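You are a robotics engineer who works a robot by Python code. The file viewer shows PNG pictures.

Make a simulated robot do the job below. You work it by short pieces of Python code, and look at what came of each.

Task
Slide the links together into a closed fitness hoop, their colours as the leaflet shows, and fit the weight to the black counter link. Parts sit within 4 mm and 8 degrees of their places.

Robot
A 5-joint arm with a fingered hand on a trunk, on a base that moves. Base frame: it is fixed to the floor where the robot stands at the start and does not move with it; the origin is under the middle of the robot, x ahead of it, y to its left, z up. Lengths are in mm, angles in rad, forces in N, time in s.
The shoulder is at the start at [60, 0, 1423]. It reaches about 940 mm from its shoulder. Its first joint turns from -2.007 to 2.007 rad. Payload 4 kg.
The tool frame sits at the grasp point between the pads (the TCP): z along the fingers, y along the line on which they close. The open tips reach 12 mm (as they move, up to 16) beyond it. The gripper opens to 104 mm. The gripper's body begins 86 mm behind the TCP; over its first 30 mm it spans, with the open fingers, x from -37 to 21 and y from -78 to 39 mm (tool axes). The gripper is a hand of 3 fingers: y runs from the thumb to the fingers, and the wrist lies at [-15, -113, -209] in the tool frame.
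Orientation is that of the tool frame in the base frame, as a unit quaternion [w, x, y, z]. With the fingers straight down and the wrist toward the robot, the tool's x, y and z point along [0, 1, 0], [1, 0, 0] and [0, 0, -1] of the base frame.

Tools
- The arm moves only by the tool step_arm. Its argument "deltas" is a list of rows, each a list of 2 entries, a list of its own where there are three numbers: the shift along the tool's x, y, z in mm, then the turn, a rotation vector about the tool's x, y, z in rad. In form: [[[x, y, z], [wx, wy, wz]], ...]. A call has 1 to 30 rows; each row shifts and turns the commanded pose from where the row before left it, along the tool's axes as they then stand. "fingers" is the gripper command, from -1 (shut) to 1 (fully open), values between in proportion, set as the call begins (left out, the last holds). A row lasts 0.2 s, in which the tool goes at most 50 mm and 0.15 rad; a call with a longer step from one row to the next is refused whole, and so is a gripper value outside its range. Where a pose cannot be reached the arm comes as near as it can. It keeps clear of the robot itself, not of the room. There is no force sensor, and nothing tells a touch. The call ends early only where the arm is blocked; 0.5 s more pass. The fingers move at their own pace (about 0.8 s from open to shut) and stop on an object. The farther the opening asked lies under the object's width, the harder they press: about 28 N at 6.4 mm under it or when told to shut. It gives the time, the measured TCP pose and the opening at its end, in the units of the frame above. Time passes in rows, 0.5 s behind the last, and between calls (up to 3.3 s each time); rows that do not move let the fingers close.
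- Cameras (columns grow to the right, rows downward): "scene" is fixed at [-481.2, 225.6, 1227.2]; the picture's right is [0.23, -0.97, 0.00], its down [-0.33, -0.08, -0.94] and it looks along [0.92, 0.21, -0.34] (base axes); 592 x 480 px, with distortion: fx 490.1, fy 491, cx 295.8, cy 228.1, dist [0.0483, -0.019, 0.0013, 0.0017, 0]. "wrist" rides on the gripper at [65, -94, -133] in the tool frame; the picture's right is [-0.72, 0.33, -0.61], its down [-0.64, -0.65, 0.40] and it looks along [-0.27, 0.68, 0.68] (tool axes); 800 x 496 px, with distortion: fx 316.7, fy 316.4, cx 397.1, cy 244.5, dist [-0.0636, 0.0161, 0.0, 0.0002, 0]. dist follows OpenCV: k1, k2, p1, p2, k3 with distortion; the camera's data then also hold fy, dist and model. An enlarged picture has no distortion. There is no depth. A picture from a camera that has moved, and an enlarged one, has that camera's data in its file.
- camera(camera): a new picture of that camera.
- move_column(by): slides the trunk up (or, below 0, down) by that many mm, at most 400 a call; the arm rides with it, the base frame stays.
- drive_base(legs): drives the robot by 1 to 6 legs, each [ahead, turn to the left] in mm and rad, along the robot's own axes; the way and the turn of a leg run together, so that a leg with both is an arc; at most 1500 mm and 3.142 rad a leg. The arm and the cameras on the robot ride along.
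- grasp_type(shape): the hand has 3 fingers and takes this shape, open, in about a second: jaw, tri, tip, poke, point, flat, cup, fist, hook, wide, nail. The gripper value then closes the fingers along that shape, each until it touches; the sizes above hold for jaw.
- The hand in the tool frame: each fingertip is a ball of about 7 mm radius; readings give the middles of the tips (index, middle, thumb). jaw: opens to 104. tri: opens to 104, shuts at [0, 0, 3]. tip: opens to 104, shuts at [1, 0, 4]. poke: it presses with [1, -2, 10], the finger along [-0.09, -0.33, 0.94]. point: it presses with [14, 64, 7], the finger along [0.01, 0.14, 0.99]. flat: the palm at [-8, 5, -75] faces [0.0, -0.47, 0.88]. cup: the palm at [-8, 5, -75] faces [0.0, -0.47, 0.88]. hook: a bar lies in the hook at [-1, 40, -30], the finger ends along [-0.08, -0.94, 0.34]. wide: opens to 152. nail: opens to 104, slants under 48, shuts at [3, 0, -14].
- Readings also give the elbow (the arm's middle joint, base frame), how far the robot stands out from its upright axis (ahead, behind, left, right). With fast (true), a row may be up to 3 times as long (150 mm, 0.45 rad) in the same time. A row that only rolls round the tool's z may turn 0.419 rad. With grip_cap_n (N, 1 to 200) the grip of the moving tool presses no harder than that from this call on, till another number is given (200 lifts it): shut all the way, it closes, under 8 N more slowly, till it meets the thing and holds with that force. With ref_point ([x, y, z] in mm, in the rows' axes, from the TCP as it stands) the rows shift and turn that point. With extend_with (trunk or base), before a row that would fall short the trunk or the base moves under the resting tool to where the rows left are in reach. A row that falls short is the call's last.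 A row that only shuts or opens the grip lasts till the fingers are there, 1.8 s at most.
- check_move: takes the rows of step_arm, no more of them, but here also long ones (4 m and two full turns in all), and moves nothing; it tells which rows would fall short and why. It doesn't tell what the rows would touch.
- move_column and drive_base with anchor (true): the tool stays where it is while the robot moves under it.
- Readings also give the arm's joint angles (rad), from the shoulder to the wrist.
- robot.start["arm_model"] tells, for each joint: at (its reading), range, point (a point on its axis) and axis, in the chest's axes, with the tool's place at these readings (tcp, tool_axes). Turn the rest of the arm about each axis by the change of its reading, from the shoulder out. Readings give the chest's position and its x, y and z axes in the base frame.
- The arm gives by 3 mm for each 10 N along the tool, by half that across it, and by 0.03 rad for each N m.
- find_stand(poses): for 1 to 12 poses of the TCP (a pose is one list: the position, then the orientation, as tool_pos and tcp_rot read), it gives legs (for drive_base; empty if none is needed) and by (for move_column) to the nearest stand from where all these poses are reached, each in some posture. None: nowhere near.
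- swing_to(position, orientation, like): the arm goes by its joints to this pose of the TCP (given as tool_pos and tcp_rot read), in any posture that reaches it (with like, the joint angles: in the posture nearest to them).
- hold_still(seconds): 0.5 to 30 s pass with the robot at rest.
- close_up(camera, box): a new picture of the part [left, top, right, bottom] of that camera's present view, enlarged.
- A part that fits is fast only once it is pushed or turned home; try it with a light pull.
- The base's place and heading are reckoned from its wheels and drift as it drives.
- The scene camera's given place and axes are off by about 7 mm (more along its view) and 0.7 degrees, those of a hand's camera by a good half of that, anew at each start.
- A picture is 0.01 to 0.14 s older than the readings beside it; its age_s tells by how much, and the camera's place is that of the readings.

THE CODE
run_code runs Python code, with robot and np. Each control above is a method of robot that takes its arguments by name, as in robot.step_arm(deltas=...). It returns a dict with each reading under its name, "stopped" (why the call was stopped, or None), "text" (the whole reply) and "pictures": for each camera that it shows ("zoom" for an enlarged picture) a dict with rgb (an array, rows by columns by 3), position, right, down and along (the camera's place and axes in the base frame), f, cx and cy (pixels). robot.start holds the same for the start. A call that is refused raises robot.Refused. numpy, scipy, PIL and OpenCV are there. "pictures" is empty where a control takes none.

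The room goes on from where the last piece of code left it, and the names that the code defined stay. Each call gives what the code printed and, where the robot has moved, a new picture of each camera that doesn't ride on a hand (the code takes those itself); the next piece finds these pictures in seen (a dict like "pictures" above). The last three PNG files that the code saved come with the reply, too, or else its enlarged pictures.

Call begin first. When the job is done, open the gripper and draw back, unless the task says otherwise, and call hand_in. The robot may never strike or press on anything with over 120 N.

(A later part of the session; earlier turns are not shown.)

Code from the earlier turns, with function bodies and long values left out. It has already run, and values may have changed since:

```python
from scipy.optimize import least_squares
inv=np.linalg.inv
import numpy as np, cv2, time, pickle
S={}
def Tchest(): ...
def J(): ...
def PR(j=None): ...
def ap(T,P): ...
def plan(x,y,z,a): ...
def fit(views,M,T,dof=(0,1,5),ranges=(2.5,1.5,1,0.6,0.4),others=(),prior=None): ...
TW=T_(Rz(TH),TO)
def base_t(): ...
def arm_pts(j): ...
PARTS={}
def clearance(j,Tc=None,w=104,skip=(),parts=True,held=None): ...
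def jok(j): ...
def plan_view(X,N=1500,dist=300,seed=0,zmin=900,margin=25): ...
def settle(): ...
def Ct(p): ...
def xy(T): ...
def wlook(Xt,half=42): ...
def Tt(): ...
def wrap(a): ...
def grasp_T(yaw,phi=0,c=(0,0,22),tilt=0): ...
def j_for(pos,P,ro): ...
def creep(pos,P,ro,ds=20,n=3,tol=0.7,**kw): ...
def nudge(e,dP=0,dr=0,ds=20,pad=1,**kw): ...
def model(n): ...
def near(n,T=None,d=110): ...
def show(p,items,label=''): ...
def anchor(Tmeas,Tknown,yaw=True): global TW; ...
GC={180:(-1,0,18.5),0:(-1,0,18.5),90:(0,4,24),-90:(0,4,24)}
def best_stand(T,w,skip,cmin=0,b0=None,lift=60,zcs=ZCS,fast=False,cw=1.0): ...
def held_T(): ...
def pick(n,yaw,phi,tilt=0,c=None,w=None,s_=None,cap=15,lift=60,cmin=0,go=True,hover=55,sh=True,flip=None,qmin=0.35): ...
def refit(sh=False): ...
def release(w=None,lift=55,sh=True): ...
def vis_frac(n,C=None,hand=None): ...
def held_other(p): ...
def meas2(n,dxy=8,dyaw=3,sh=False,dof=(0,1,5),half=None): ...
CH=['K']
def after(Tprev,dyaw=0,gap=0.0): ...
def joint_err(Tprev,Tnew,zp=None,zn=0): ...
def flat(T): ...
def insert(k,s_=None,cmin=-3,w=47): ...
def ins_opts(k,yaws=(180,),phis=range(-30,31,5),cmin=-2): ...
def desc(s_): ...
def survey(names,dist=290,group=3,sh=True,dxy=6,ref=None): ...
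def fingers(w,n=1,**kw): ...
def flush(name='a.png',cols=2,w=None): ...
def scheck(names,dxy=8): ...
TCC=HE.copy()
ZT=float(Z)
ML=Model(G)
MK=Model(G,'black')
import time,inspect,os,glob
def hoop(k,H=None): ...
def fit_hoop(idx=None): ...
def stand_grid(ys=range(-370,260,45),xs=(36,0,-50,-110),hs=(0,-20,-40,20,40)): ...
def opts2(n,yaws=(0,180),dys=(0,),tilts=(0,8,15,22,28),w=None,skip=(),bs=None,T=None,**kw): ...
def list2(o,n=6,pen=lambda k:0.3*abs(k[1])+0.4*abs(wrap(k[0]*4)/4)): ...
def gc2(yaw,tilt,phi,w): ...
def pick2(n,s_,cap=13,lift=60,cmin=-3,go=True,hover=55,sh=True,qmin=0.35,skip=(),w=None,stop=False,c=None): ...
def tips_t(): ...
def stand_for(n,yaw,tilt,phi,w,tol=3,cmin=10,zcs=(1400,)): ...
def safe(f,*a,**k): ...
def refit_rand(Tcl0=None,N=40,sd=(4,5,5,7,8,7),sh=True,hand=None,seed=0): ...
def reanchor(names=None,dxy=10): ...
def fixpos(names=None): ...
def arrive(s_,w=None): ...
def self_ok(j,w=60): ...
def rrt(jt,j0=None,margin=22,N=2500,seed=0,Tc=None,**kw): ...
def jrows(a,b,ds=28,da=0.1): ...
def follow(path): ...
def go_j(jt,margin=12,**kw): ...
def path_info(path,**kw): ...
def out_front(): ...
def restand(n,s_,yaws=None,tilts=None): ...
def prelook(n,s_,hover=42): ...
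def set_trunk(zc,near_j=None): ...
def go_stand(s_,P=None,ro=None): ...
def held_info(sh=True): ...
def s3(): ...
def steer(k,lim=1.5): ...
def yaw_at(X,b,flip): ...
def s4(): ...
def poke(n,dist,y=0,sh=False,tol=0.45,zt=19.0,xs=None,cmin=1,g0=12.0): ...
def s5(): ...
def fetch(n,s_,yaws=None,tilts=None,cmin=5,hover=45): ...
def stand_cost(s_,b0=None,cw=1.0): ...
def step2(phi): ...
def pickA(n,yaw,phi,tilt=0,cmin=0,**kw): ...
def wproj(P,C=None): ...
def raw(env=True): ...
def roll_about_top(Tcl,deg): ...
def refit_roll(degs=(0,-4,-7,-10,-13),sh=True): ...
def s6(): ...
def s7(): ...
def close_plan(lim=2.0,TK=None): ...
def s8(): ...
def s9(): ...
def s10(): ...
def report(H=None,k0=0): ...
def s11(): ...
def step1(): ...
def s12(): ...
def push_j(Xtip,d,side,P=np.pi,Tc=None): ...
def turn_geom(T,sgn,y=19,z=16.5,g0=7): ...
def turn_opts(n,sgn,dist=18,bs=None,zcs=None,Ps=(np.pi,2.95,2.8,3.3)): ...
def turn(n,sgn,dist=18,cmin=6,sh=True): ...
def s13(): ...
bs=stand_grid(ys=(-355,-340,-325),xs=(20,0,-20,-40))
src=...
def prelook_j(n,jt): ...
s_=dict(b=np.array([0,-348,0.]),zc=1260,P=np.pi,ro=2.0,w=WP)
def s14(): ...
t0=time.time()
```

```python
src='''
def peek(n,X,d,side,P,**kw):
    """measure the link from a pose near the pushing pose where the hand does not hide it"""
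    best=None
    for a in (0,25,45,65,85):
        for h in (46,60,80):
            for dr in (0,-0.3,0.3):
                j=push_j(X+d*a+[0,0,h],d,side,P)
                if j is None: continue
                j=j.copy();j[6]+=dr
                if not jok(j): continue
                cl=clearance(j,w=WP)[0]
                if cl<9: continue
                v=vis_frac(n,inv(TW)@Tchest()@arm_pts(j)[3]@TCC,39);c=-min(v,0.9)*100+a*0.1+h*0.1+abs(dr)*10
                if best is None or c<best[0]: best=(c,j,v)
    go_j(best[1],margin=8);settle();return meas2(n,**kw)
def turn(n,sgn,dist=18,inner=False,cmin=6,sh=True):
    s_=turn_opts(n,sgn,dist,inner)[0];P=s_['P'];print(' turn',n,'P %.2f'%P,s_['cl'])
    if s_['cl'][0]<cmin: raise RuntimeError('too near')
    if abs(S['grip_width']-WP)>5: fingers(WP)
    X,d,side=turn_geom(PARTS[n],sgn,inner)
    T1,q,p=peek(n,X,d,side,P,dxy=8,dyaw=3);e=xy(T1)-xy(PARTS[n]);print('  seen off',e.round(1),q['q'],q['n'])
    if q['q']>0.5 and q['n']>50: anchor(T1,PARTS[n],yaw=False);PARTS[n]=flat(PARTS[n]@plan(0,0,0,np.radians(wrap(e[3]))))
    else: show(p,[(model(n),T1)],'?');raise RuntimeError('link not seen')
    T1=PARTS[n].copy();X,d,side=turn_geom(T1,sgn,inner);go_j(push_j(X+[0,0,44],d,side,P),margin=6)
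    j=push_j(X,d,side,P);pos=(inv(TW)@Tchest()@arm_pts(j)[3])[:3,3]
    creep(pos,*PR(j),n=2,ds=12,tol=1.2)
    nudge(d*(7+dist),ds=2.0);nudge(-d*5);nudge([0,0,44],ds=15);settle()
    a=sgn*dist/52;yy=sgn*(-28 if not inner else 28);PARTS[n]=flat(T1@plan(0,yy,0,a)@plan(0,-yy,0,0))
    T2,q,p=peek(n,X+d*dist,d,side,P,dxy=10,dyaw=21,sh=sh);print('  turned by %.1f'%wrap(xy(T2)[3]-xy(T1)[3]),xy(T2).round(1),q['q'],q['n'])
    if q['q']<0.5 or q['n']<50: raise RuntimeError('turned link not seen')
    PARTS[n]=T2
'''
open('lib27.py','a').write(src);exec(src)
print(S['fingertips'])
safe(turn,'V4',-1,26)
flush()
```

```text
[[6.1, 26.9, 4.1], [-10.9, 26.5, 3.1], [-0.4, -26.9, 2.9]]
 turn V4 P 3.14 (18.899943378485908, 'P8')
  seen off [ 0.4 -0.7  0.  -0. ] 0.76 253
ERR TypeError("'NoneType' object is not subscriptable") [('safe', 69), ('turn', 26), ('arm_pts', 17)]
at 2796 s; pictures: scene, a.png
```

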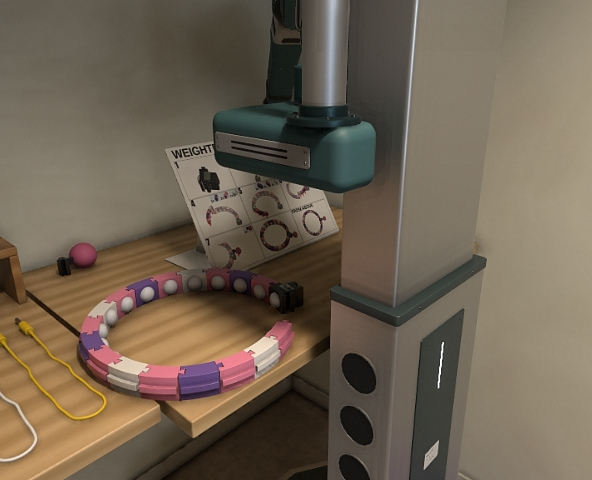

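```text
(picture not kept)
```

```python
src=open('lib27.py').read()
src=src.replace("pos=np.array(Xtip,float);ro=0\n","pos=np.array(Xtip,float);v=Tc[:2,3]-pos[:2];pos=pos+np.r_[v/np.linalg.norm(v)*45,30];ro=0\n")
open('lib27.py','w').write(src);exec(src)
safe(turn,'V4',-1,26)
flush()
```

```text
turn V4 P 3.14 (18.92124713839927, 'P8')
  seen off [ 0.3 -0.4  0.   0. ] 0.77 254
  turned by -20.3 [ 609.  -675.8  780.4 -128.4] 0.77 240
at 2807 s; pictures: scene, a.png
```

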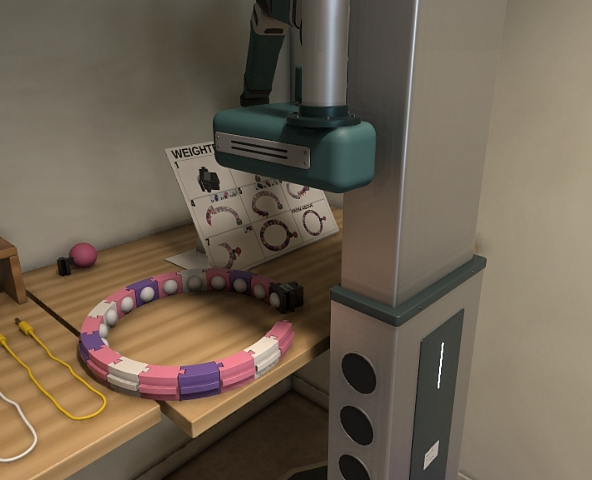

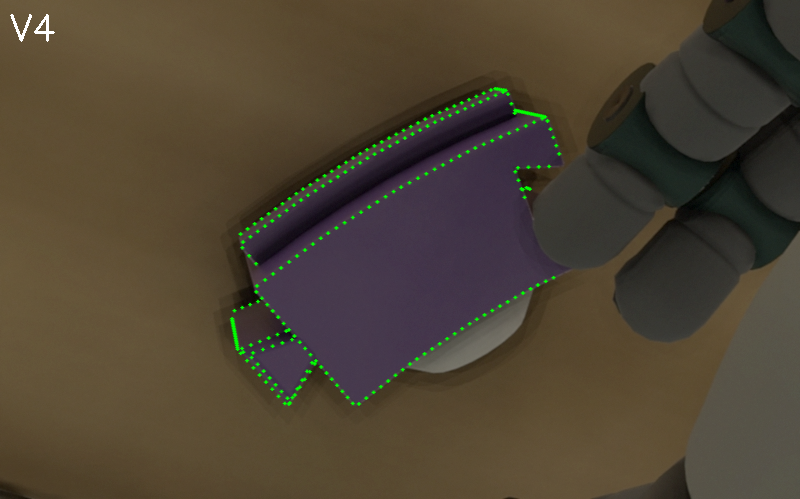

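```python
o=opts2('V4',yaws=(180,),dys=(0,-10,-15,-20),tilts=(24,27,30),bs=[base_t()],cmin=2,lift=35,w=56,zcs=(1330,1295,1260,1225,1190));list2(o,8,pen=lambda k:0)
print()
o2=opts2('V4',yaws=(180,),dys=(0,-10,-15,-20),tilts=(24,27,30),bs=stand_grid(ys=(-355,-340,-325),xs=(20,0,-20,-40)),cmin=2,lift=35,w=56,zcs=(1330,1295,1260,1225,1190));list2(o2,5,pen=lambda k:0)
for inner in (False,True):
    t=turn_opts('V4',-1,20,inner);print(inner,[(round(s['P'],2),round(s['cl'][0]),s['cl'][1]) for s in t])
```

```text
(165, 30) phi -24 [   3. -349.   -0.] zc1260 f0 s570 cl12(back) c9 j3 1.22
    (160, 27) phi -27 [   3. -349.   -0.] zc1260 f0 s558 cl11(back) c11 j3 1.27
    (160, 30) phi -17 [   3. -349.   -0.] zc1260 f0 s595 cl6(back) c19 j3 1.08

    (165, 30) phi -31 [  20. -325.    0.] zc1260 f0 s541 cl17(back) c5 j3 1.35
    (170, 30) phi -26 [ -40. -355.  -20.] zc1260 f0 s590 cl17(leaf) c5 j3 1.09
    (160, 27) phi -30 [   0. -325.    0.] zc1260 f0 s561 cl12(back) c9 j3 1.24
    (165, 27) phi -29 [ -40. -355.  -20.] zc1295 f0 s579 cl10(leaf) c16 j3 1.05
    (160, 30) phi -19 [   0. -325.    0.] zc1260 f0 s603 cl6(back) c18 j3 1.02
False [(3.14, 27, 'plate'), (3.3, 19, 'back'), (2.95, 5, 'leaf'), (2.8, -19, 'leaf')]
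True [(2.8, -3, 'back'), (2.95, -10, 'back')]
at 2807 s; pictures: none, as the robot has not moved
```

```python
def s15():
    s1=o[165,30];fingers(56)
    c=gc2(s1['yaw'],s1['tilt'],s1['phi'],56);T=PARTS['V4']@grasp_T(s1['yaw'],s1['phi'],c,s1['tilt'])
    jt=j_for(T[:3,3]+[-10,0,50],s1['P'],s1['ro']);print(clearance(jt,w=56))
    path=rrt(jt,margin=24);print(path_info(path));follow(path);settle();reanchor(['V4']);raw()
    l=restand('V4',s1,yaws=(163,165),tilts=(29,30));s1=max(l,key=lambda s:s['cl'][0])
    pick2('V4',s1,go=False,hover=45,lift=35,cmin=5,sh=False);held_info()
safe(s15);flush()
```

```text
(15.169854192290408, 'V4')
([[615.0, -668.0, 878.0], [577.0, -614.0, 1123.0], [588.0, -650.0, 898.0], [601.0, -670.0, 861.0]], (15.566043795994961, 'V4'))
 anchored on V4 [ 1.3 -1.  -0.1] 0.72
  from here 163 29 -24 [   2. -349.   -0.] zc1263 f0 s569 cl11(back) c10
  from here 163 30 -20 [   2. -349.   -0.] zc1263 f0 s584 cl9(back) c13
  from here 165 29 -29 [   2. -349.   -0.] zc1263 f0 s553 cl15(back) c4
  from here 165 30 -24 [   2. -349.   -0.] zc1263 f0 s572 cl12(back) c9
 seen off by [ 0.4 -0.5 -0.1] 0.65
 phi -28.1 clear (18.549086143853174, 'back')
 tips z [ 8.3 13.3 36.7] 40.7
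 refit [(0.86, 208), (0.86, 207), (0.86, 207), (0.86, 207)] pos [ 604.7 -676.3  783.4] ZYX [-135.4   -9.9   -0.1] tips [[-27.0, -8.0, 10.0], [-28.0, 8.0, 16.0], [18.0, -8.0, 30.0]]
 closed 35.5 moved [-0.3 -1.4  2.8 -0.6 -9.9 -6.8] 0.86 tips [[-27.0, -8.0, 10.0], [-28.0, 8.0, 16.0], [18.0, -8.0, 29.0]]
 lifted 32.6 slip [ 0.2  0.6 -0.6  0.3 -0.4 -0.4] 0.8 tips [[-25.0, -9.0, 11.0], [-28.0, 8.0, 17.0], [18.0, -9.0, 30.0]]
 lifted 32.5 slip [ 0.   0.7 -0.6  0.7 -0.8 -0.5] 0.8 tips [[-26.0, -9.0, 11.0], [-28.0, 7.0, 17.0], [18.0, -9.0, 30.0]]
 held at [ 605.2 -677.   818. ] [-136.   -10.6    0.8]
  32.5 [-0.   0.1 -0.1  0.1  0.  -0.1] {'q': 0.82, 'rms': 0.094, 'n': 222}
at 2830 s; pictures: scene, a.png
```

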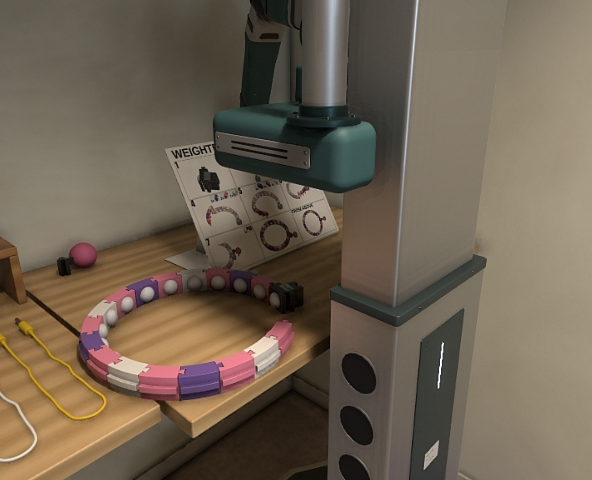

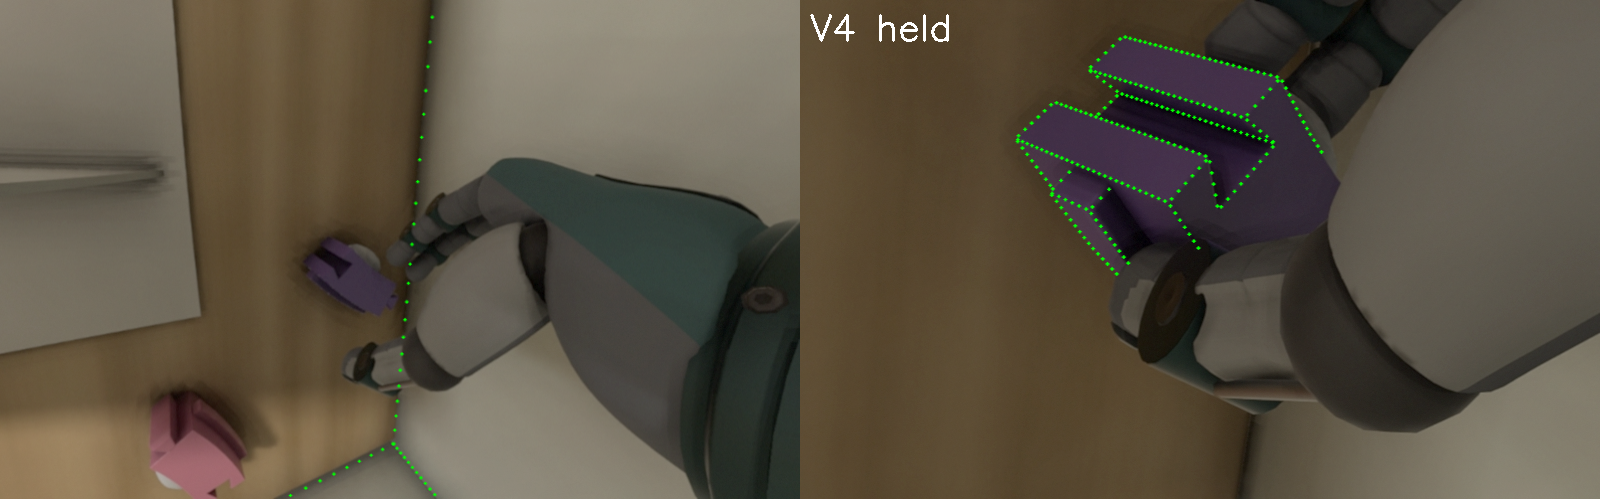

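```python
t0=time.time()
print({k[1]:desc(v) for k,v in ins_opts(18,phis=(-25,-20,-15,-10)).items()})
if safe(step2,-18)!='ERR': safe(insert,18)
print(time.time()-t0)
flush()
```

```text
{-25: '[-354. -281.    0.] zc1260 f0 s230 cl32(W4) c10', -20: '[-339. -314.    0.] zc1260 f0 s230 cl35(W4) c10', -15: '[-322. -349.    0.] zc1260 f0 s230 cl38(W4) c10', -10: '[-288. -347.  -40.] zc1260 f0 s230 cl40(W4) c12'}
 way out ([[607.0, -665.0, 841.0], [602.0, -596.0, 844.0], [610.0, -562.0, 838.0], [601.0, -501.0, 837.0], [611.0, -434.0, 854.0], [607.0, -361.0, 850.0], [602.0, -223.0, 857.0], [400.0, -120.0, 909.0], [325.0, -77.0, 900.0]], (23.374683385829144, 'back'))
 held 33.9 [ 0.7  0.4  0.7 -0.8 -0.3  0.5] 0.88
stage at [ 190. -140.   80.] [ -48. -268.    0.] zc1400 f1 s310 cl67(V1) c2 [  14. -336.    0.] zc1400 f1 s350 cl75(W3) c0
place stand [ -48. -268.    0.] zc 1400 flip 1 s 310 clear (66.63305445724762, 'V1')
base [ -54.769 -261.532   -0.047] asked [ -48.09  -267.793    0.   ] margin 110
 anchored on V1 [-0.3 -2.2 -0.2] 0.7
 yaw off by -4.9
 released V4 [ 189.4 -138.6   74.9] shift [-0.4  0.9 -0.2] 0.83
pick V4 stand [  12. -303.    0.] zc 1400 flip 1 s 325 clear (75.47661697775143, 'P3')
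base [   4.068 -305.644   -0.537] asked [  11.721 -303.455    0.   ] margin 50
 seen off by [ 1.4 -0.1 -0.1] 0.76
 phi -19.5 clear (72.46451836906112, 'P3')
 closed 35.4 moved [ 0.8 -0.2  0.8  0.9 -0.3 -0.4] 0.77
 lifted 35.2 slip [ 0.1  0.3 -0.2 -0.1  0.2 -0.5] 0.86
insert stand [-352. -333.    0.] zc 1400 flip 0 s 250 clear (34.71955394247473, 'W4') steer -1.5
base [-351.687 -334.094   -0.196] asked [-351.689 -333.205    0.   ] margin 58
 anchored on P9 [ 0.2 -1.7  0.3] 0.68
 yaw off by 1.2
 yaw off by -0.1
 anchored on P9 [0.2 0.5 0. ] 0.75
 yaw off by 2.1
 yaw off by 0.1
  aligned [ 0.19  0.91  2.28 -1.07  0.57  0.65] its 4 0.66 0.68 209
  seated [  0.29  -1.02 -36.57  -1.59  -0.87   0.9 ] slip [-0.2 -1.   0.3 -1.4  0.4  0.4] prev moved [1.4 1.2 1.2] 0.68 0.68
 released V4 [  70.2 -237.3 -141.3] shift [-0.  -1.3 -0.4] 0.68
DONE 18 V4 joint [-0.3   1.19 -0.46 -2.7 ] [0.69, 0.7] off the circle [-13.4   3.9   0.4]
254.7891435623169
at 2915 s; pictures: scene, a.png
```

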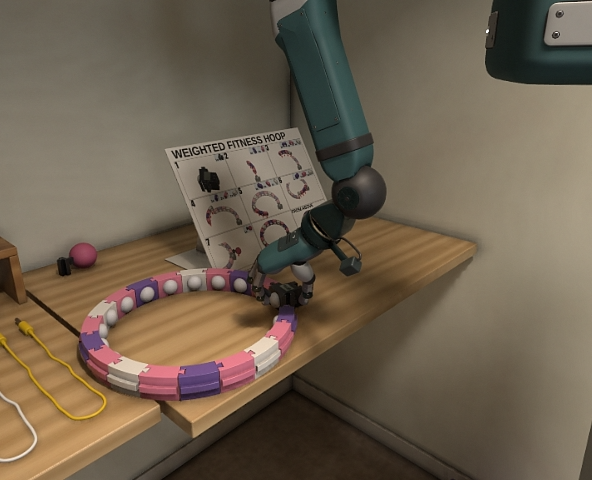

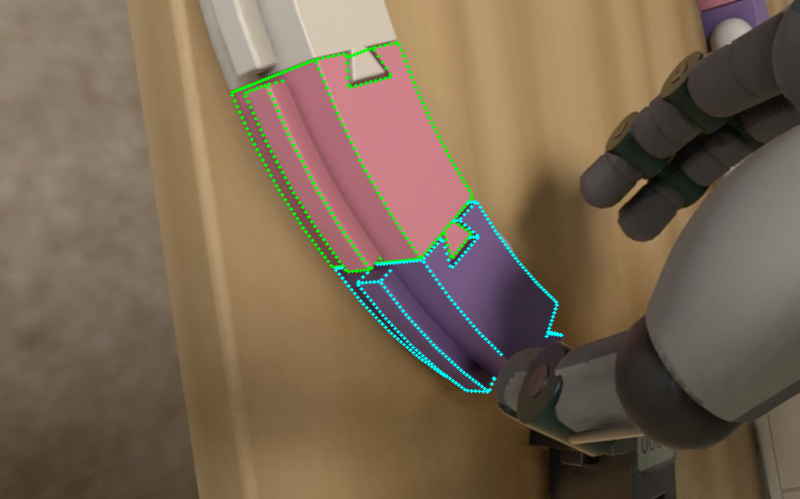

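```python
src='''
def gap_err(TV=None,TK=None):
    """black link relative to where it would lie behind a straight last link"""
    TV=PARTS[CH[18]] if TV is None else TV;TK=PARTS['K'] if TK is None else TK
    def r(x):
        T=TV@plan(*x[:2],0,np.radians(x[2]));a=joint_err(TV,T,0);b=joint_err(T,TK,0)
        return np.array([a[0],a[1]-0.85,a[3]*0.25,b[0],b[1]-0.85,b[3]*0.25])
    s=least_squares(r,xy(inv(TV)@after(TV,0,0.85))[[0,1,3]]);x=s.x;T=TV@plan(*x[:2],0,np.radians(x[2]))
    return T,joint_err(TV,T,0)[[0,1,3]],joint_err(T,TK,0)[[0,1,3]]
'''
open('lib28.py','w').write(src);exec(src)
def s16():
    arrive(dict(b=np.array([-170,-200,0.]),zc=1400,P=np.pi,ro=J()[6],w=104))
    o=survey(CH,group=3,ref=['K','P1','V1'],sh=False,dxy=9);report();print(fit_hoop(range(0,14)))
    print(gap_err()[1:])
    print(scheck(['K','W1','W3','W2','W4']) and '')
t0=time.time();safe(s16);print(time.time()-t0);flush()
```

```text
base [-167.313 -198.748   -0.492] asked [-170. -200.    0.] margin 193
 anchored on P7 [2.5 0.6 0.1] 0.85
 anchored on K [-2.6 -1.4 -0.2] 0.71
 0 K    radial  -0.3 along  -1.9 yaw   2.4 | joint  0.00  0.00 bend  0.00
 1 P1   radial  -2.3 along  -1.1 yaw   0.6 | joint  0.06  1.28 bend -1.81
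 2 V1   radial  -2.1 along  -0.1 yaw  -1.6 | joint  0.01  1.17 bend -2.16
 3 P2   radial  -0.7 along  -0.7 yaw  -1.8 | joint  0.00 -0.04 bend -0.22
 4 W1   radial   0.4 along  -0.4 yaw  -0.9 | joint -0.05  1.22 bend  0.88
 5 P5   radial   0.4 along  -0.6 yaw   0.4 | joint -0.15  0.92 bend  1.36
 6 V2   radial  -1.1 along  -1.0 yaw  -0.4 | joint -1.14  0.40 bend -0.82
 7 P3   radial  -1.2 along  -0.4 yaw  -0.0 | joint -0.08  1.22 bend  0.37
 8 W3   radial  -0.8 along  -0.0 yaw  -1.4 | joint -0.09  0.99 bend -1.43
 9 P4   radial  -0.0 along   0.6 yaw  -0.4 | joint -0.31  1.51 bend  1.05
10 V3   radial  -0.4 along   0.5 yaw   2.0 | joint  0.05  0.83 bend  2.41
11 P6   radial  -1.5 along   0.5 yaw   0.4 | joint -0.04  0.68 bend -1.66
12 W2   radial  -0.3 along   0.3 yaw  -2.1 | joint  0.42  0.32 bend -2.46
13 P10  radial   1.4 along  -0.6 yaw  -0.7 | joint  0.34  0.33 bend  1.39
14 V5   radial   0.6 along  -1.3 yaw   2.4 | joint  0.08  0.76 bend  3.06
15 P7   radial  -3.5 along  -2.3 yaw   3.3 | joint -1.07 -0.42 bend  0.90
16 W4   radial  -7.4 along  -1.4 yaw   4.0 | joint -0.11  0.26 bend  0.76
17 P9   radial -10.9 along   0.8 yaw   3.0 | joint -0.13  0.35 bend -1.01
18 V4   radial -11.6 along   3.4 yaw   0.3 | joint  0.34 -0.05 bend -2.67
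(np.float64(189.3), np.float64(-139.6), np.float64(-106.2))
(array([  1.589,  -2.856, -10.576]), array([ 1.097, -3.03 , 12.62 ]))
  scene K [ 2.1 -0.   0.1] 0.7
  scene W1 [ 1.   1.  -0.4] 0.58
  scene W3 [1.1 0.2 0.6] 0.84
  scene W2 [ 2.1 -1.   0.1] 0.62
  scene W4 [ 2.6 -0.1 -0.2] 0.69

97.02675938606262
at 2940 s; pictures: scene, a.png
```

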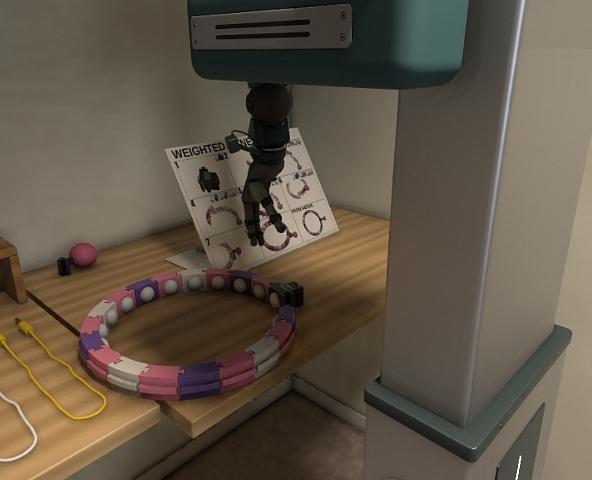

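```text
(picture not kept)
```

```python
def guess_follow(n,T_old):
    """links after n follow it"""
    i=CH.index(n);D=PARTS[n][:3,3]-T_old[:3,3]
    for k in range(i+1,len(CH)): PARTS[CH[k]]=flat(plan(*D,0)@PARTS[CH[k]])
    for k,f in ((i-1,0.65),(i-2,0.3)): PARTS[CH[k]]=flat(plan(*(D*f),0)@PARTS[CH[k]])
def tail_survey():
    survey(['V4','K'],group=2,ref=['K','P1'],sh=False,dxy=8);survey(CH[12:18][::-1],group=3,sh=False,dxy=8);report(k0=11);print('gap',gap_err()[1:])
def s17():
    T=PARTS['W4'].copy();poke('W4',6,sh=True);guess_follow('W4',T);tail_survey()
t0=time.time();safe(s17);print(time.time()-t0);flush()
```

```text
poked W4 asked 6.0 moved 6.4 turn 0.9 steps 7 touch at gap 5.974383098025265 shift on the way down -0.0
 anchored on K [-1.4  0.3  0.1] 0.77
11 P6   radial  -1.5 along   0.5 yaw   0.4 | joint -0.04  0.68 bend -1.66
12 W2   radial  -1.8 along  -1.9 yaw  -1.8 | joint -0.57 -2.01 bend -2.12
13 P10  radial  -0.5 along  -0.9 yaw  -2.0 | joint -0.01  1.58 bend -0.28
14 V5   radial   0.9 along  -0.6 yaw  -1.7 | joint -0.18  1.34 bend  0.31
15 P7   radial   1.4 along  -1.4 yaw   1.6 | joint  0.50  0.71 bend  3.33
16 W4   radial  -1.8 along  -1.8 yaw   4.9 | joint  0.05  0.68 bend  3.29
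17 P9   radial  -7.3 along  -0.5 yaw   6.6 | joint  0.04  1.11 bend  1.66
18 V4   radial -12.4 along   1.7 yaw   4.2 | joint -0.25  0.23 bend -2.37
gap (array([  1.858,  -2.206, -16.82 ]), array([ 1.795, -2.243, 14.967]))
117.72983980178833
at 2978 s; pictures: scene, a.png
```

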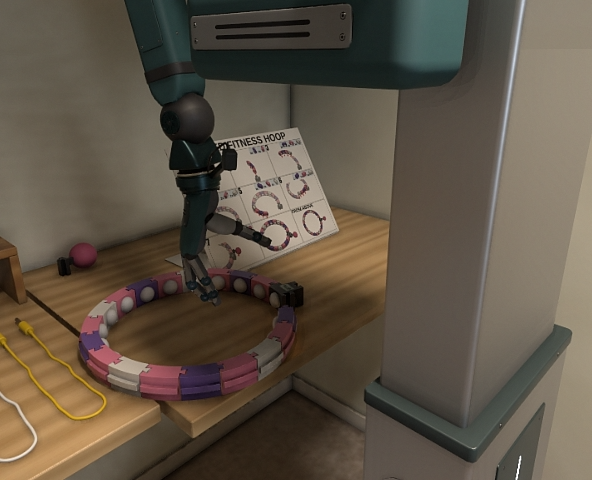

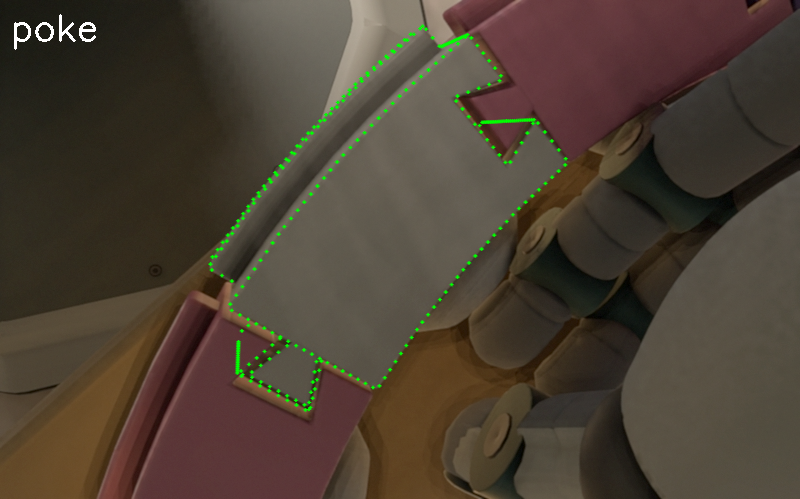

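```python
def tail_survey(k0=15):
    survey(['V4','K'],group=2,ref=['K','P1'],sh=False,dxy=8);survey(CH[k0:18][::-1],group=3,sh=False,dxy=8);report(k0=k0);print('gap',gap_err()[1:])
def s18():
    T=PARTS['P9'].copy();poke('P9',6,sh=False,g0=10);guess_follow('P9',T);tail_survey()
t0=time.time();safe(s18);print(time.time()-t0);flush()
```

```text
fingers uneven 6 [[5.5, 5.0, 3.8], [-10.4, 8.4, 2.5], [0.7, -6.6, 0.6]]
 poked P9 asked 6.0 moved 7.0 turn -2.1 steps 6 touch at gap 7.688199097888386 shift on the way down -0.6
 anchored on K [ 1.3 -0.7  0.1] 0.69
15 P7   radial   3.2 along  -1.8 yaw  -1.8 | joint  1.13  0.51 bend -0.06
16 W4   radial   3.1 along  -3.0 yaw   1.2 | joint  0.14  0.86 bend  3.02
17 P9   radial  -0.3 along  -3.8 yaw   4.4 | joint  0.04  0.73 bend  3.19
18 V4   radial  -6.9 along  -3.0 yaw   7.4 | joint -0.37  1.09 bend  2.99
gap (array([  1.955,   0.448, -17.021]), array([ 1.948,  0.415, 11.933]))
94.70956778526306
at 3009 s; pictures: scene, a.png
```

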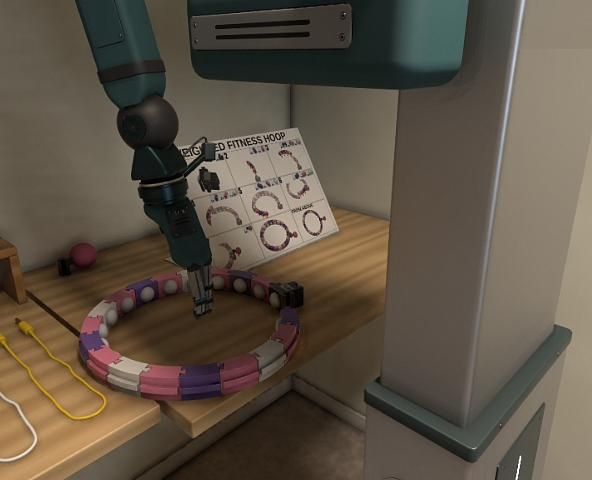

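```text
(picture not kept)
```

```python
t=turn_opts('V4',-1,8,True);print([(round(s['P'],2),round(s['cl'][0],1),s['cl'][1],s['j'].round(2)) for s in t])
X,d,side=turn_geom(PARTS['V4'],-1,True);print(X,d,side)
for s in t[:2]:
    for a in (0,7,15):
        j=push_j(X+d*a,d,side,s['P']);print(s['P'],a,clearance(j,w=WP,skip=('table','V4','P9')),clearance(j,w=WP,skip=('table','V4','K')))
```

```text
[(3.14, 2.1, 'K', array([ 0.2 ,  1.51,  0.  ,  2.1 ,  0.  , -0.46,  0.63])), (3.3, -2.3, 'K', array([ 0.2 ,  1.48,  0.  ,  2.01,  0.  , -0.19,  0.63])), (2.95, -4.2, 'P9', array([ 0.2 ,  1.58,  0.  ,  2.17,  0.  , -0.8 ,  0.63])), (2.8, -8.5, 'P9', array([ 0.2 ,  1.66,  0.  ,  2.2 ,  0.  , -1.06,  0.65]))]
[  95.104 -228.006  792.882] [-0.738 -0.675  0.   ] -1
3.141592653589793 0 (6.4051894523117525, 'K') (14.169289450560889, 'P9')
3.141592653589793 7 (2.5588568497509545, 'K') (8.424350079580773, 'P9')
3.141592653589793 15 (2.1022755786352025, 'K') (3.238054165737287, 'P9')
3.3 0 (5.61109639751723, 'K') (20.26982198063019, 'P9')
3.3 7 (0.11418699008837407, 'K') (14.664736573118223, 'P9')
3.3 15 (-2.323988735564825, 'K') (9.314803019313512, 'P9')
at 3009 s; pictures: none, as the robot has not moved
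```

```python
src='''
def endpush(n,sgn,dist,inner,z=18,cmin=0.5):
    """open-loop push near one end of a chain link"""
    if abs(S['grip_width']-WP)>3: fingers(WP)
    P=np.pi;X,d,side=turn_geom(PARTS[n],sgn,inner);X[2]=ZT+z
    T1,q,p=peek(n,X,d,side,P,dxy=6,dyaw=3);print('  seen off',(xy(T1)-xy(PARTS[n])).round(1),q['q'],q['n'])
    if q['q']<0.5 or q['n']<50: show(p,[(model(n),T1)],'?');raise RuntimeError('link not seen')
    X,d,side=turn_geom(T1,sgn,inner);X[2]=ZT+z
    cl=min(clearance(push_j(X+d*a,d,side,P),w=WP,skip=('table',n)) for a in (0,7,7+dist));print('  clear',cl)
    if cl[0]<cmin: raise RuntimeError('too near')
    go_j(push_j(X+[0,0,42],d,side,P),margin=6);j=push_j(X,d,side,P);pos=(inv(TW)@Tchest()@arm_pts(j)[3])[:3,3]
    creep(pos,*PR(j),n=3,ds=12,tol=0.8)
    tip=lambda:tips_t()[0 if side>0 else 1]
    goal=(X+d*(7+dist))@d
    nudge(d*(goal-tip()@d-1),ds=1.5);nudge(d*(goal-tip()@d),ds=1.0);print('  tip in link frame',ap(inv(T1),tip()[None])[0].round(1));raw(False)
    nudge(-d*6);nudge([0,0,44],ds=15);settle()
'''
open('lib28.py','a').write(src);exec(src)
def s19():
    endpush('V4',-1,8,True)
    PARTS['V4']=flat(PARTS['V4']@plan(4,0,0,np.radians(-5)));tail_survey()
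t0=time.time();safe(s19);print(time.time()-t0);flush()
```

```text
seen off [-0.6  0.   0.   0. ] 0.94 226
  clear (5.117661542200187, 'K')
  tip in link frame [-13.7  17.5  18.4]
 fingers uneven 104 [[5.6, 54.0, 3.9], [-10.7, 59.0, 4.5], [0.1, -60.1, 1.7]]
 fingers uneven 104 [[5.6, 54.0, 3.9], [-10.7, 59.0, 4.5], [0.1, -60.1, 1.7]]
 fingers uneven 104 [[5.6, 54.0, 3.9], [-10.7, 59.0, 4.5], [0.1, -60.1, 1.7]]
ERR RuntimeError('fingers do not follow') [('tail_survey', 2), ('survey', 6), ('fingers', 11)]
46.73643231391907
at 3037 s; pictures: scene, a.png
```

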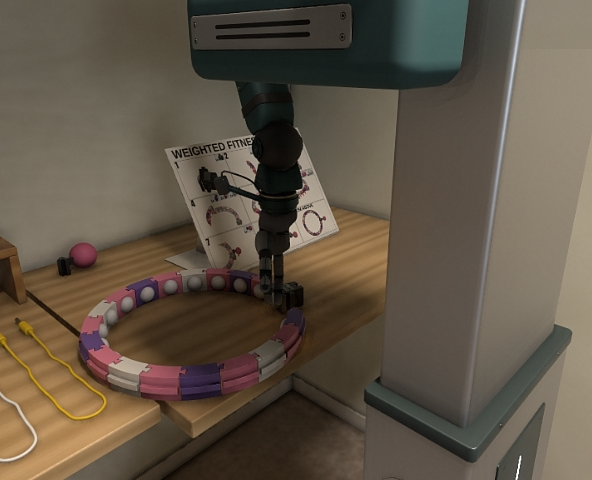

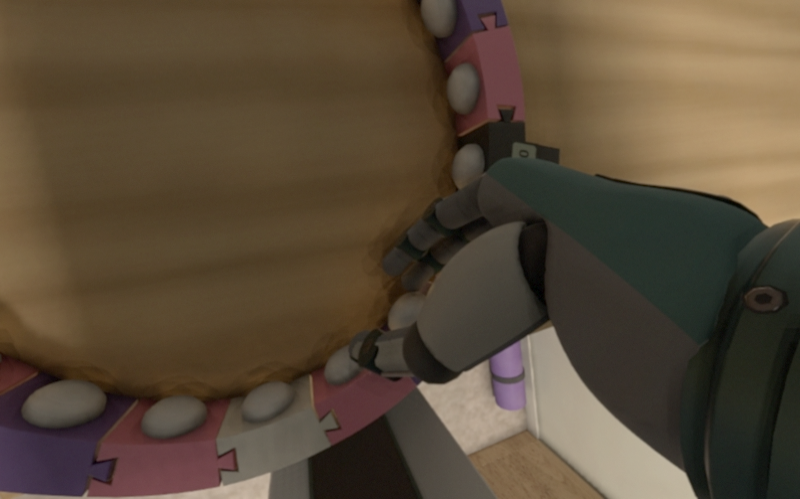

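```python
print((tips_t()-[0,0,ZT]).round(1), ap(inv(PARTS['K']),tips_t()).round(1),clearance(J(),w=104))
nudge([0,0,30],ds=10);print(S['fingertips'])
safe(fingers,90);print(S['fingertips']);safe(fingers,104);print(S['fingertips'])
safe(tail_survey);flush()
```

```text
[[ 115.  -239.2   47.2]
 [ 104.9 -252.5   43.7]
 [  52.4 -174.4  117.5]] [[ -52.3  -40.8   47.2]
 [ -37.   -47.4   43.7]
 [-100.5 -116.8  117.5]] (5.0705807913986085, 'V4')
[[5.6, 54.0, 3.9], [-10.7, 59.0, 4.5], [0.1, -60.1, 1.7]]
 fingers uneven 90 [[5.9, 52.8, 5.1], [-11.2, 51.3, 4.8], [-0.3, -46.1, 4.2]]
[[6.0, 52.7, 3.8], [-11.1, 52.8, 4.4], [-0.3, -53.2, 3.9]]
[[5.7, 58.7, 2.9], [-11.1, 58.9, 3.5], [0.5, -58.3, 2.4]]
 anchored on K [-1.8 -0.5 -0. ] 0.74
15 P7   radial   0.7 along  -2.1 yaw  -2.2 | joint -1.41 -0.32 bend -0.44
16 W4   radial   0.7 along  -3.0 yaw   0.6 | joint -0.13  0.42 bend  2.72
17 P9   radial   0.1 along  -3.8 yaw  -1.3 | joint  0.25  0.26 bend -1.86
18 V4   radial   1.8 along  -5.9 yaw  -1.4 | joint  2.00 -0.80 bend -0.06
gap (array([-0.353,  3.258,  0.9  ]), array([0.445, 3.242, 2.798]))
at 3053 s; pictures: scene, a.png
```

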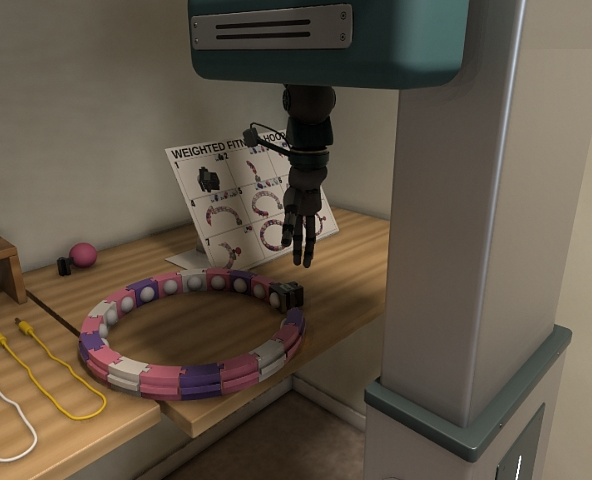

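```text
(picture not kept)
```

```python
for yaw in (180,0):
  for phi in range(-30,31,10):
    s_=best_stand(PARTS['V4']@grasp_T(yaw,phi,GC[yaw]),50,('V4','P9'),fast=True)
    if s_: print(yaw,phi,desc(s_))
def gap_view(sh=True,dist=240,seed=0):
    """one picture with both ends of the gap"""
    X=(PARTS['V4'][:3,3]+PARTS['K'][:3,3])/2
    if dist:
        fingers(104)
        for sd in range(seed,seed+6):
            v=plan_view(X[:2],margin=25,N=2500,dist=dist,seed=sd)
            if v is None: continue
            C=inv(TW)@Tchest()@arm_pts(v[0])[3]@TCC
            if min(vis_frac(n,C,104) for n in ('V4','K'))>0.97: break
        go_j(v[0]);settle()
    out={}
    for n in ('V4','K'):
        T,q,p=meas2(n,dxy=6,dyaw=3);T,q=fit([(p,Ct(p))],model(n),T,dof=(0,1,2,5),ranges=(1,.6,.4),others=near(n,T));out[n]=(T,q,p)
    dz=np.mean([out[n][0][2,3] for n in out])
    for n in out:
        T,q,p=out[n];o=Ct(p)[:3,3];T=T.copy();T[:3,3]=o+(T[:3,3]+[0,0,30]-o)*(dz+30-o[2])/(T[2,3]+30-o[2])-[0,0,30]
        out[n]=(T,q,p)
    T,a,b=gap_err(out['V4'][0],out['K'][0]);print(' gap',a.round(2),b.round(2),'z %.1f'%(dz-ZT),[out[n][1]['q'] for n in out],'V4 in K',xy(inv(out['K'][0])@out['V4'][0])[[0,1,3]].round(2))
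    if sh: p=wlook(X+[0,0,20],75);show(p,[(ML,out['V4'][0]),(MK,out['K'][0]),(ML,T)])
    return out['V4'][0],out['K'][0]
TV,TK=gap_view();gap_view(sh=False,dist=280,seed=7)
print('ideal',xy(inv(after(after(np.eye(4),0,0.85),0,0.85)))[[0,1,3]])
flush()
```

```text
180 -30 [-382. -242.    0.] zc1400 f0 s230 cl25(W4) c8
180 -20 [-356. -306.    0.] zc1400 f0 s230 cl33(W4) c8
180 -10 [-280. -342.  -20.] zc1400 f0 s190 cl37(W4) c9
180 0 [-140. -338.  -20.] zc1400 f0 s70 cl40(W4) c14
0 -30 [-167. -262.    0.] zc1400 f1 s310 cl40(K) c1
0 -20 [-142. -275.    0.] zc1400 f1 s270 cl48(K) c2
0 -10 [-147. -297.    0.] zc1400 f1 s270 cl50(W4) c12
0 10 [-118. -335.    0.] zc1400 f1 s270 cl45(W4) c12
0 20 [ -95. -338.    0.] zc1400 f1 s270 cl41(W4) c3
0 30 [ -75. -329.    0.] zc1400 f1 s270 cl36(W4) c5
 gap [-0.35  3.29  0.81] [0.45 3.28 2.75] z 0.1 [0.78, 0.76] V4 in K [ -37.69 -100.75  -39.56]
 gap [-0.38  3.3   0.94] [0.44 3.29 2.68] z -0.4 [0.87, 0.71] V4 in K [ -37.63 -100.8   -39.62]
ideal [-31.833 -97.972 -36.   ]
at 3057 s; pictures: scene, a.png
```

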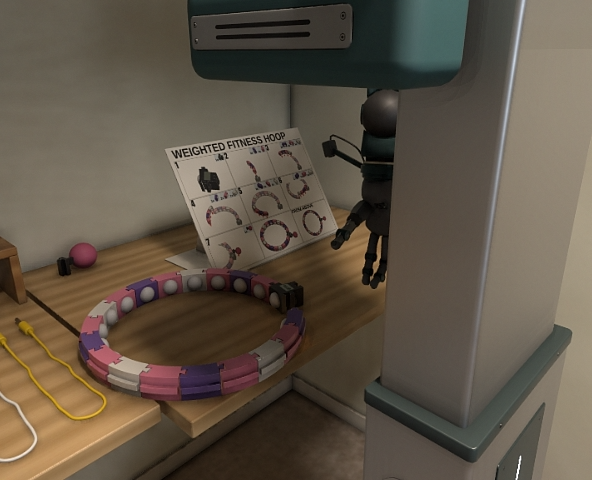

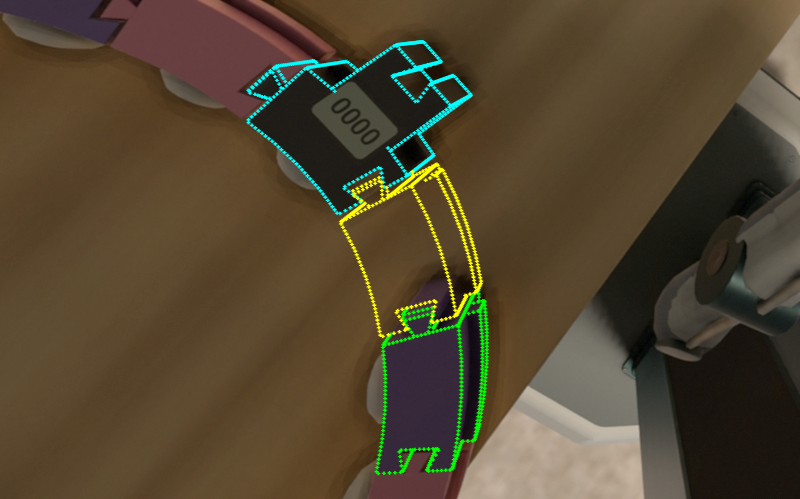

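```python
def s20():
    reanchor(['K']);poke('P1',2.3,g0=11)
    survey(['K','P1','V1','P2','W1'],group=5,ref=['W1','P5'],sh=False,dxy=6,dist=330)
    for i in range(5): print(i,xy(inv(hoop(i))@PARTS[CH[i]])[[0,1,3]].round(1))
    return gap_view(sh=False)
r=safe(s20);flush()
```

```text
anchored on K [ 0.8  0.3 -0. ] 0.68
 fingers uneven 6 [[6.2, 5.0, 1.9], [-11.0, 8.0, 2.4], [0.6, -4.9, -0.1]]
 poked P1 asked 2.3 moved 2.2 turn 1.1 steps 7 touch at gap -0.027287118074884376 shift on the way down 0.5
 anchored on W1 [ 0.5  0.6 -0.2] 0.7
0 [ 1.5 -0.8 -0. ]
1 [ 0.3 -1.3  1.7]
2 [-0.9 -0.9 -0.4]
3 [-0.6 -0.6 -1.4]
4 [ 0.4 -0.4 -0.9]
 gap [-0.69  3.82  1.12] [0.32 3.88 0.06] z -1.0 [0.74, 0.78] V4 in K [ -34.01 -103.52  -37.17]
at 3077 s; pictures: scene, a.png
```

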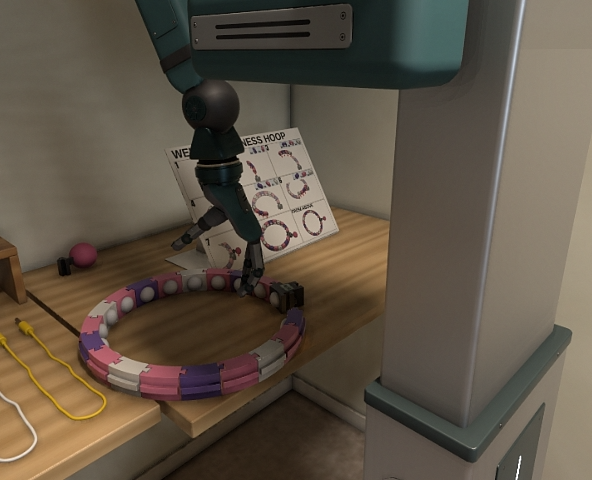

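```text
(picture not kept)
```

```python
src='''
def gap_target(TV,TK,g=0.85):
    b=(-xy(inv(TK)@TV)[3]-36)/2
    return TK@inv(after(after(np.eye(4),b,g),b,g))
def drag_gap(yaw=0,phi=-22,g=0.85,go=True,flip=None):
    pick('V4',yaw,phi,lift=0,skip=('P9',),sh=False,go=go,flip=flip)
    TK=PARTS['K']
    for it in range(8):
        d,q=refit();TV=Tt()@held_T()
        Tk,qk,p=meas2('K',dxy=4,dyaw=3);Tk,qk=fit([(p,Ct(p))],MK,Tk,dof=(0,1,2,5),ranges=(1,.6,.4),others=near('K',Tk)+held_other(p))
        e=(gap_target(flat(TV),flat(Tk),g)[:3,3]-TV[:3,3])*[1,1,0]
        print('  V4 in K',xy(inv(Tk)@TV).round(2),'move',e.round(2),q['q'],qk['q'],qk['n'],'z',(TV[2,3]-ZT).round(1),(Tk[2,3]-ZT).round(1))
        if qk['q']<0.45: show(p,[(MK,Tk)],'?');break
        if np.linalg.norm(e)<0.45: break
        nudge(e*0.9,ds=1.5)
    show(p,[(MK,Tk),(ML,TV)])
    release(w=50,sh=False)
'''
open('lib28.py','a').write(src);exec(src)
def s21():
    drag_gap();return gap_view()
t0=time.time();r=safe(s21);print(time.time()-t0);flush()
```

```text
pick V4 stand [-149. -273.    0.] zc 1400 flip 1 s 280 clear (48.5017937972635, 'K')
base [-148.608 -273.414    0.585] asked [-149.084 -273.304    0.   ] margin 119
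 seen off by [-1.3 -2.8 -0.1] 0.7
 phi -23.4 clear (47.37280846529772, 'K')
 closed 36.6 moved [-0.7 -0.4 -0.9  0.7  0.9 -0.3] 0.69
 lifted 34.9 slip [-1.4  1.2  2.3 -0.7 -0.9 -0.6] 0.72
  V4 in K [ -34.61 -102.84    1.4   -37.61] move [ 4.93 -2.84 -0.  ] 0.73 0.86 244 z 1.3 -0.1
  V4 in K [-33.33 -98.59   2.2  -38.57] move [ 1.85  0.28 -0.  ] 0.71 0.84 227 z 1.8 -0.4
  V4 in K [-34.1  -97.13   1.97 -38.45] move [ 0.14 -0.15 -0.  ] 0.72 0.85 229 z 1.9 -0.0
 released V4 [  60.4 -239.6 -144.3] shift [-0.4  1.   0.5] 0.74
 gap [0.   1.12 0.66] [0.09 1.11 1.47] z -0.0 [0.8, 0.87] V4 in K [-34.35 -97.45 -38.13]
91.07625818252563
at 3107 s; pictures: scene, a.png
```

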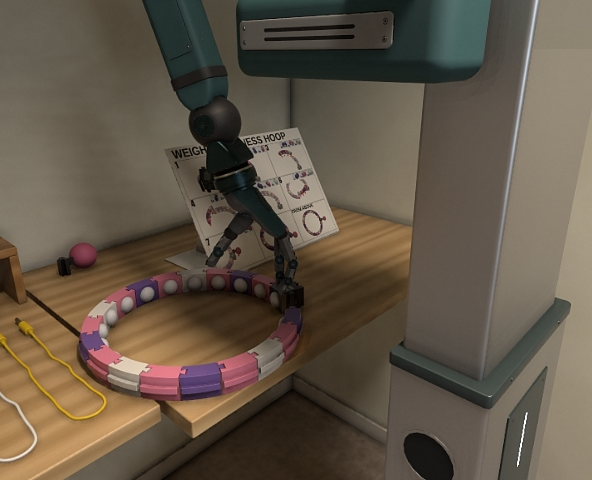

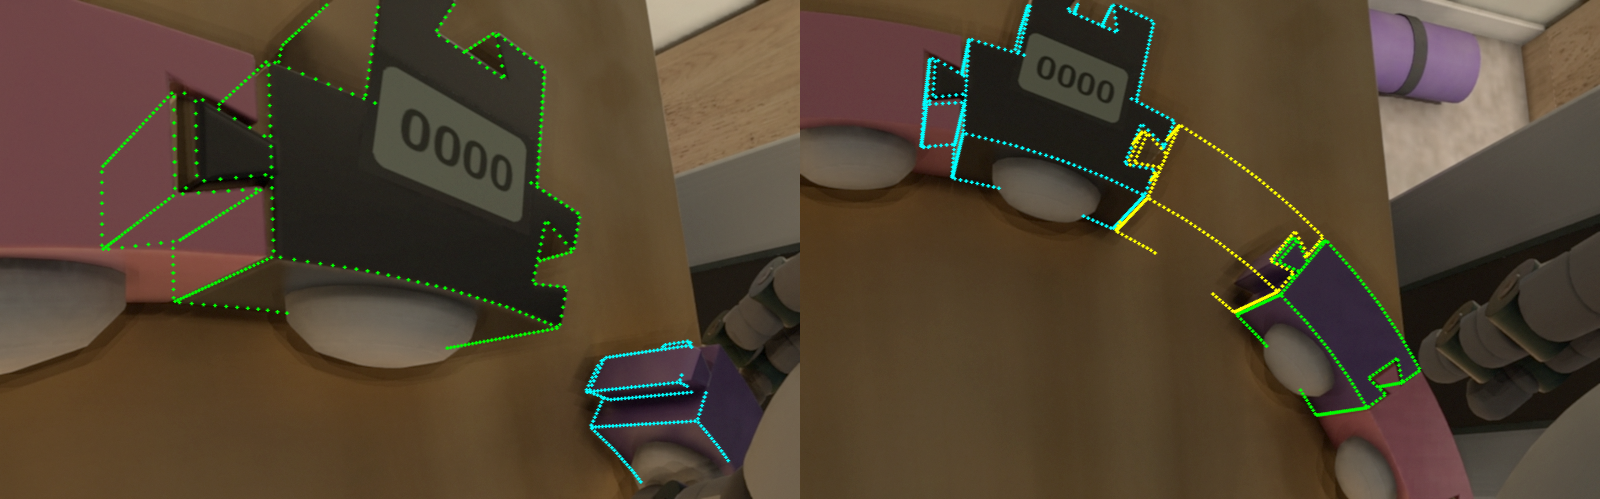

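```python
TV,TK=r;D=PARTS['K']@inv(flat(TK));PARTS['V4']=flat(D@flat(TV))
def sim_push(T,sgn,dist,inner):
    a=sgn*np.radians(0.78*dist);yy=sgn*(-52 if not inner else 52);return flat(T@plan(0,yy,0,a)@plan(0,-yy,0,0))
keep=PARTS['P8'].copy();b0=np.array([0,-348,0.])
try:
    for seq in ((1,1,1,1),(1,0,1,0)):
        PARTS['P8']=keep.copy();print(seq)
        for inner in seq:
            t=turn_opts('P8',1,26,bool(inner),bs=[b0],zcs=(1260,));print('  push',[(round(s['P'],2),round(s['cl'][0]),s['cl'][1]) for s in t[:2]])
            PARTS['P8']=sim_push(PARTS['P8'],1,26,bool(inner));print('  ->',xy(PARTS['P8']).round())
            o=opts2('P8',yaws=(180,),dys=(0,10),tilts=(18,24,29),bs=[b0],cmin=8,lift=35,zcs=(1330,1260,1190));list2(o,2,pen=lambda k:0.3*abs(k[1])+0.3*abs(k[0]-180))
finally: PARTS['P8']=keep
```

```text
(1, 1, 1, 1)
  push [(2.95, 18, 'right'), (2.8, 15, 'leaf')]
  -> [ 522. -762.  780.   46.]
  push [(2.95, 20, 'leaf'), (3.14, 14, 'right')]
  -> [ 533. -747.  780.   67.]
  push [(2.95, 10, 'leaf'), (2.8, -14, 'leaf')]
  -> [ 537. -729.  780.   87.]
  push [(2.95, 7, 'leaf'), (2.8, -15, 'leaf')]
  -> [ 534. -711.  780.  107.]
(1, 0, 1, 0)
  push [(2.95, 18, 'right'), (2.8, 15, 'leaf')]
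  -> [ 522. -762.  780.   46.]
  push [(3.3, 17, 'leaf'), (3.14, 0, 'leaf')]
  -> [ 512. -777.  780.   67.]
    (190, 29) phi 17 [   0. -348.    0.] zc1330 f0 s560 cl26(right) c5 j3 1.09
    (190, 24) phi 30 [   0. -348.    0.] zc1330 f0 s508 cl8(leaf) c20 j3 1.29
  push [(2.95, 22, 'leaf'), (2.8, 7, 'leaf')]
  -> [ 516. -759.  780.   87.]
    (180, 29) phi 11 [   0. -348.    0.] zc1330 f0 s574 cl25(leaf) c5 j3 1.01
    (190, 24) phi 13 [   0. -348.    0.] zc1330 f0 s562 cl19(leaf) c5 j3 1.08
  push [(3.3, 6, 'leaf'), (3.14, -22, 'leaf')]
  -> [ 519. -778.  780.  107.]
    (180, 18) phi 12 [   0. -348.    0.] zc1330 f0 s564 cl22(leaf) c5 j3 1.04
    (180, 24) phi 8 [   0. -348.    0.] zc1330 f0 s594 cl20(right) c5 j3 0.87
at 3107 s; pictures: none, as the robot has not moved
```

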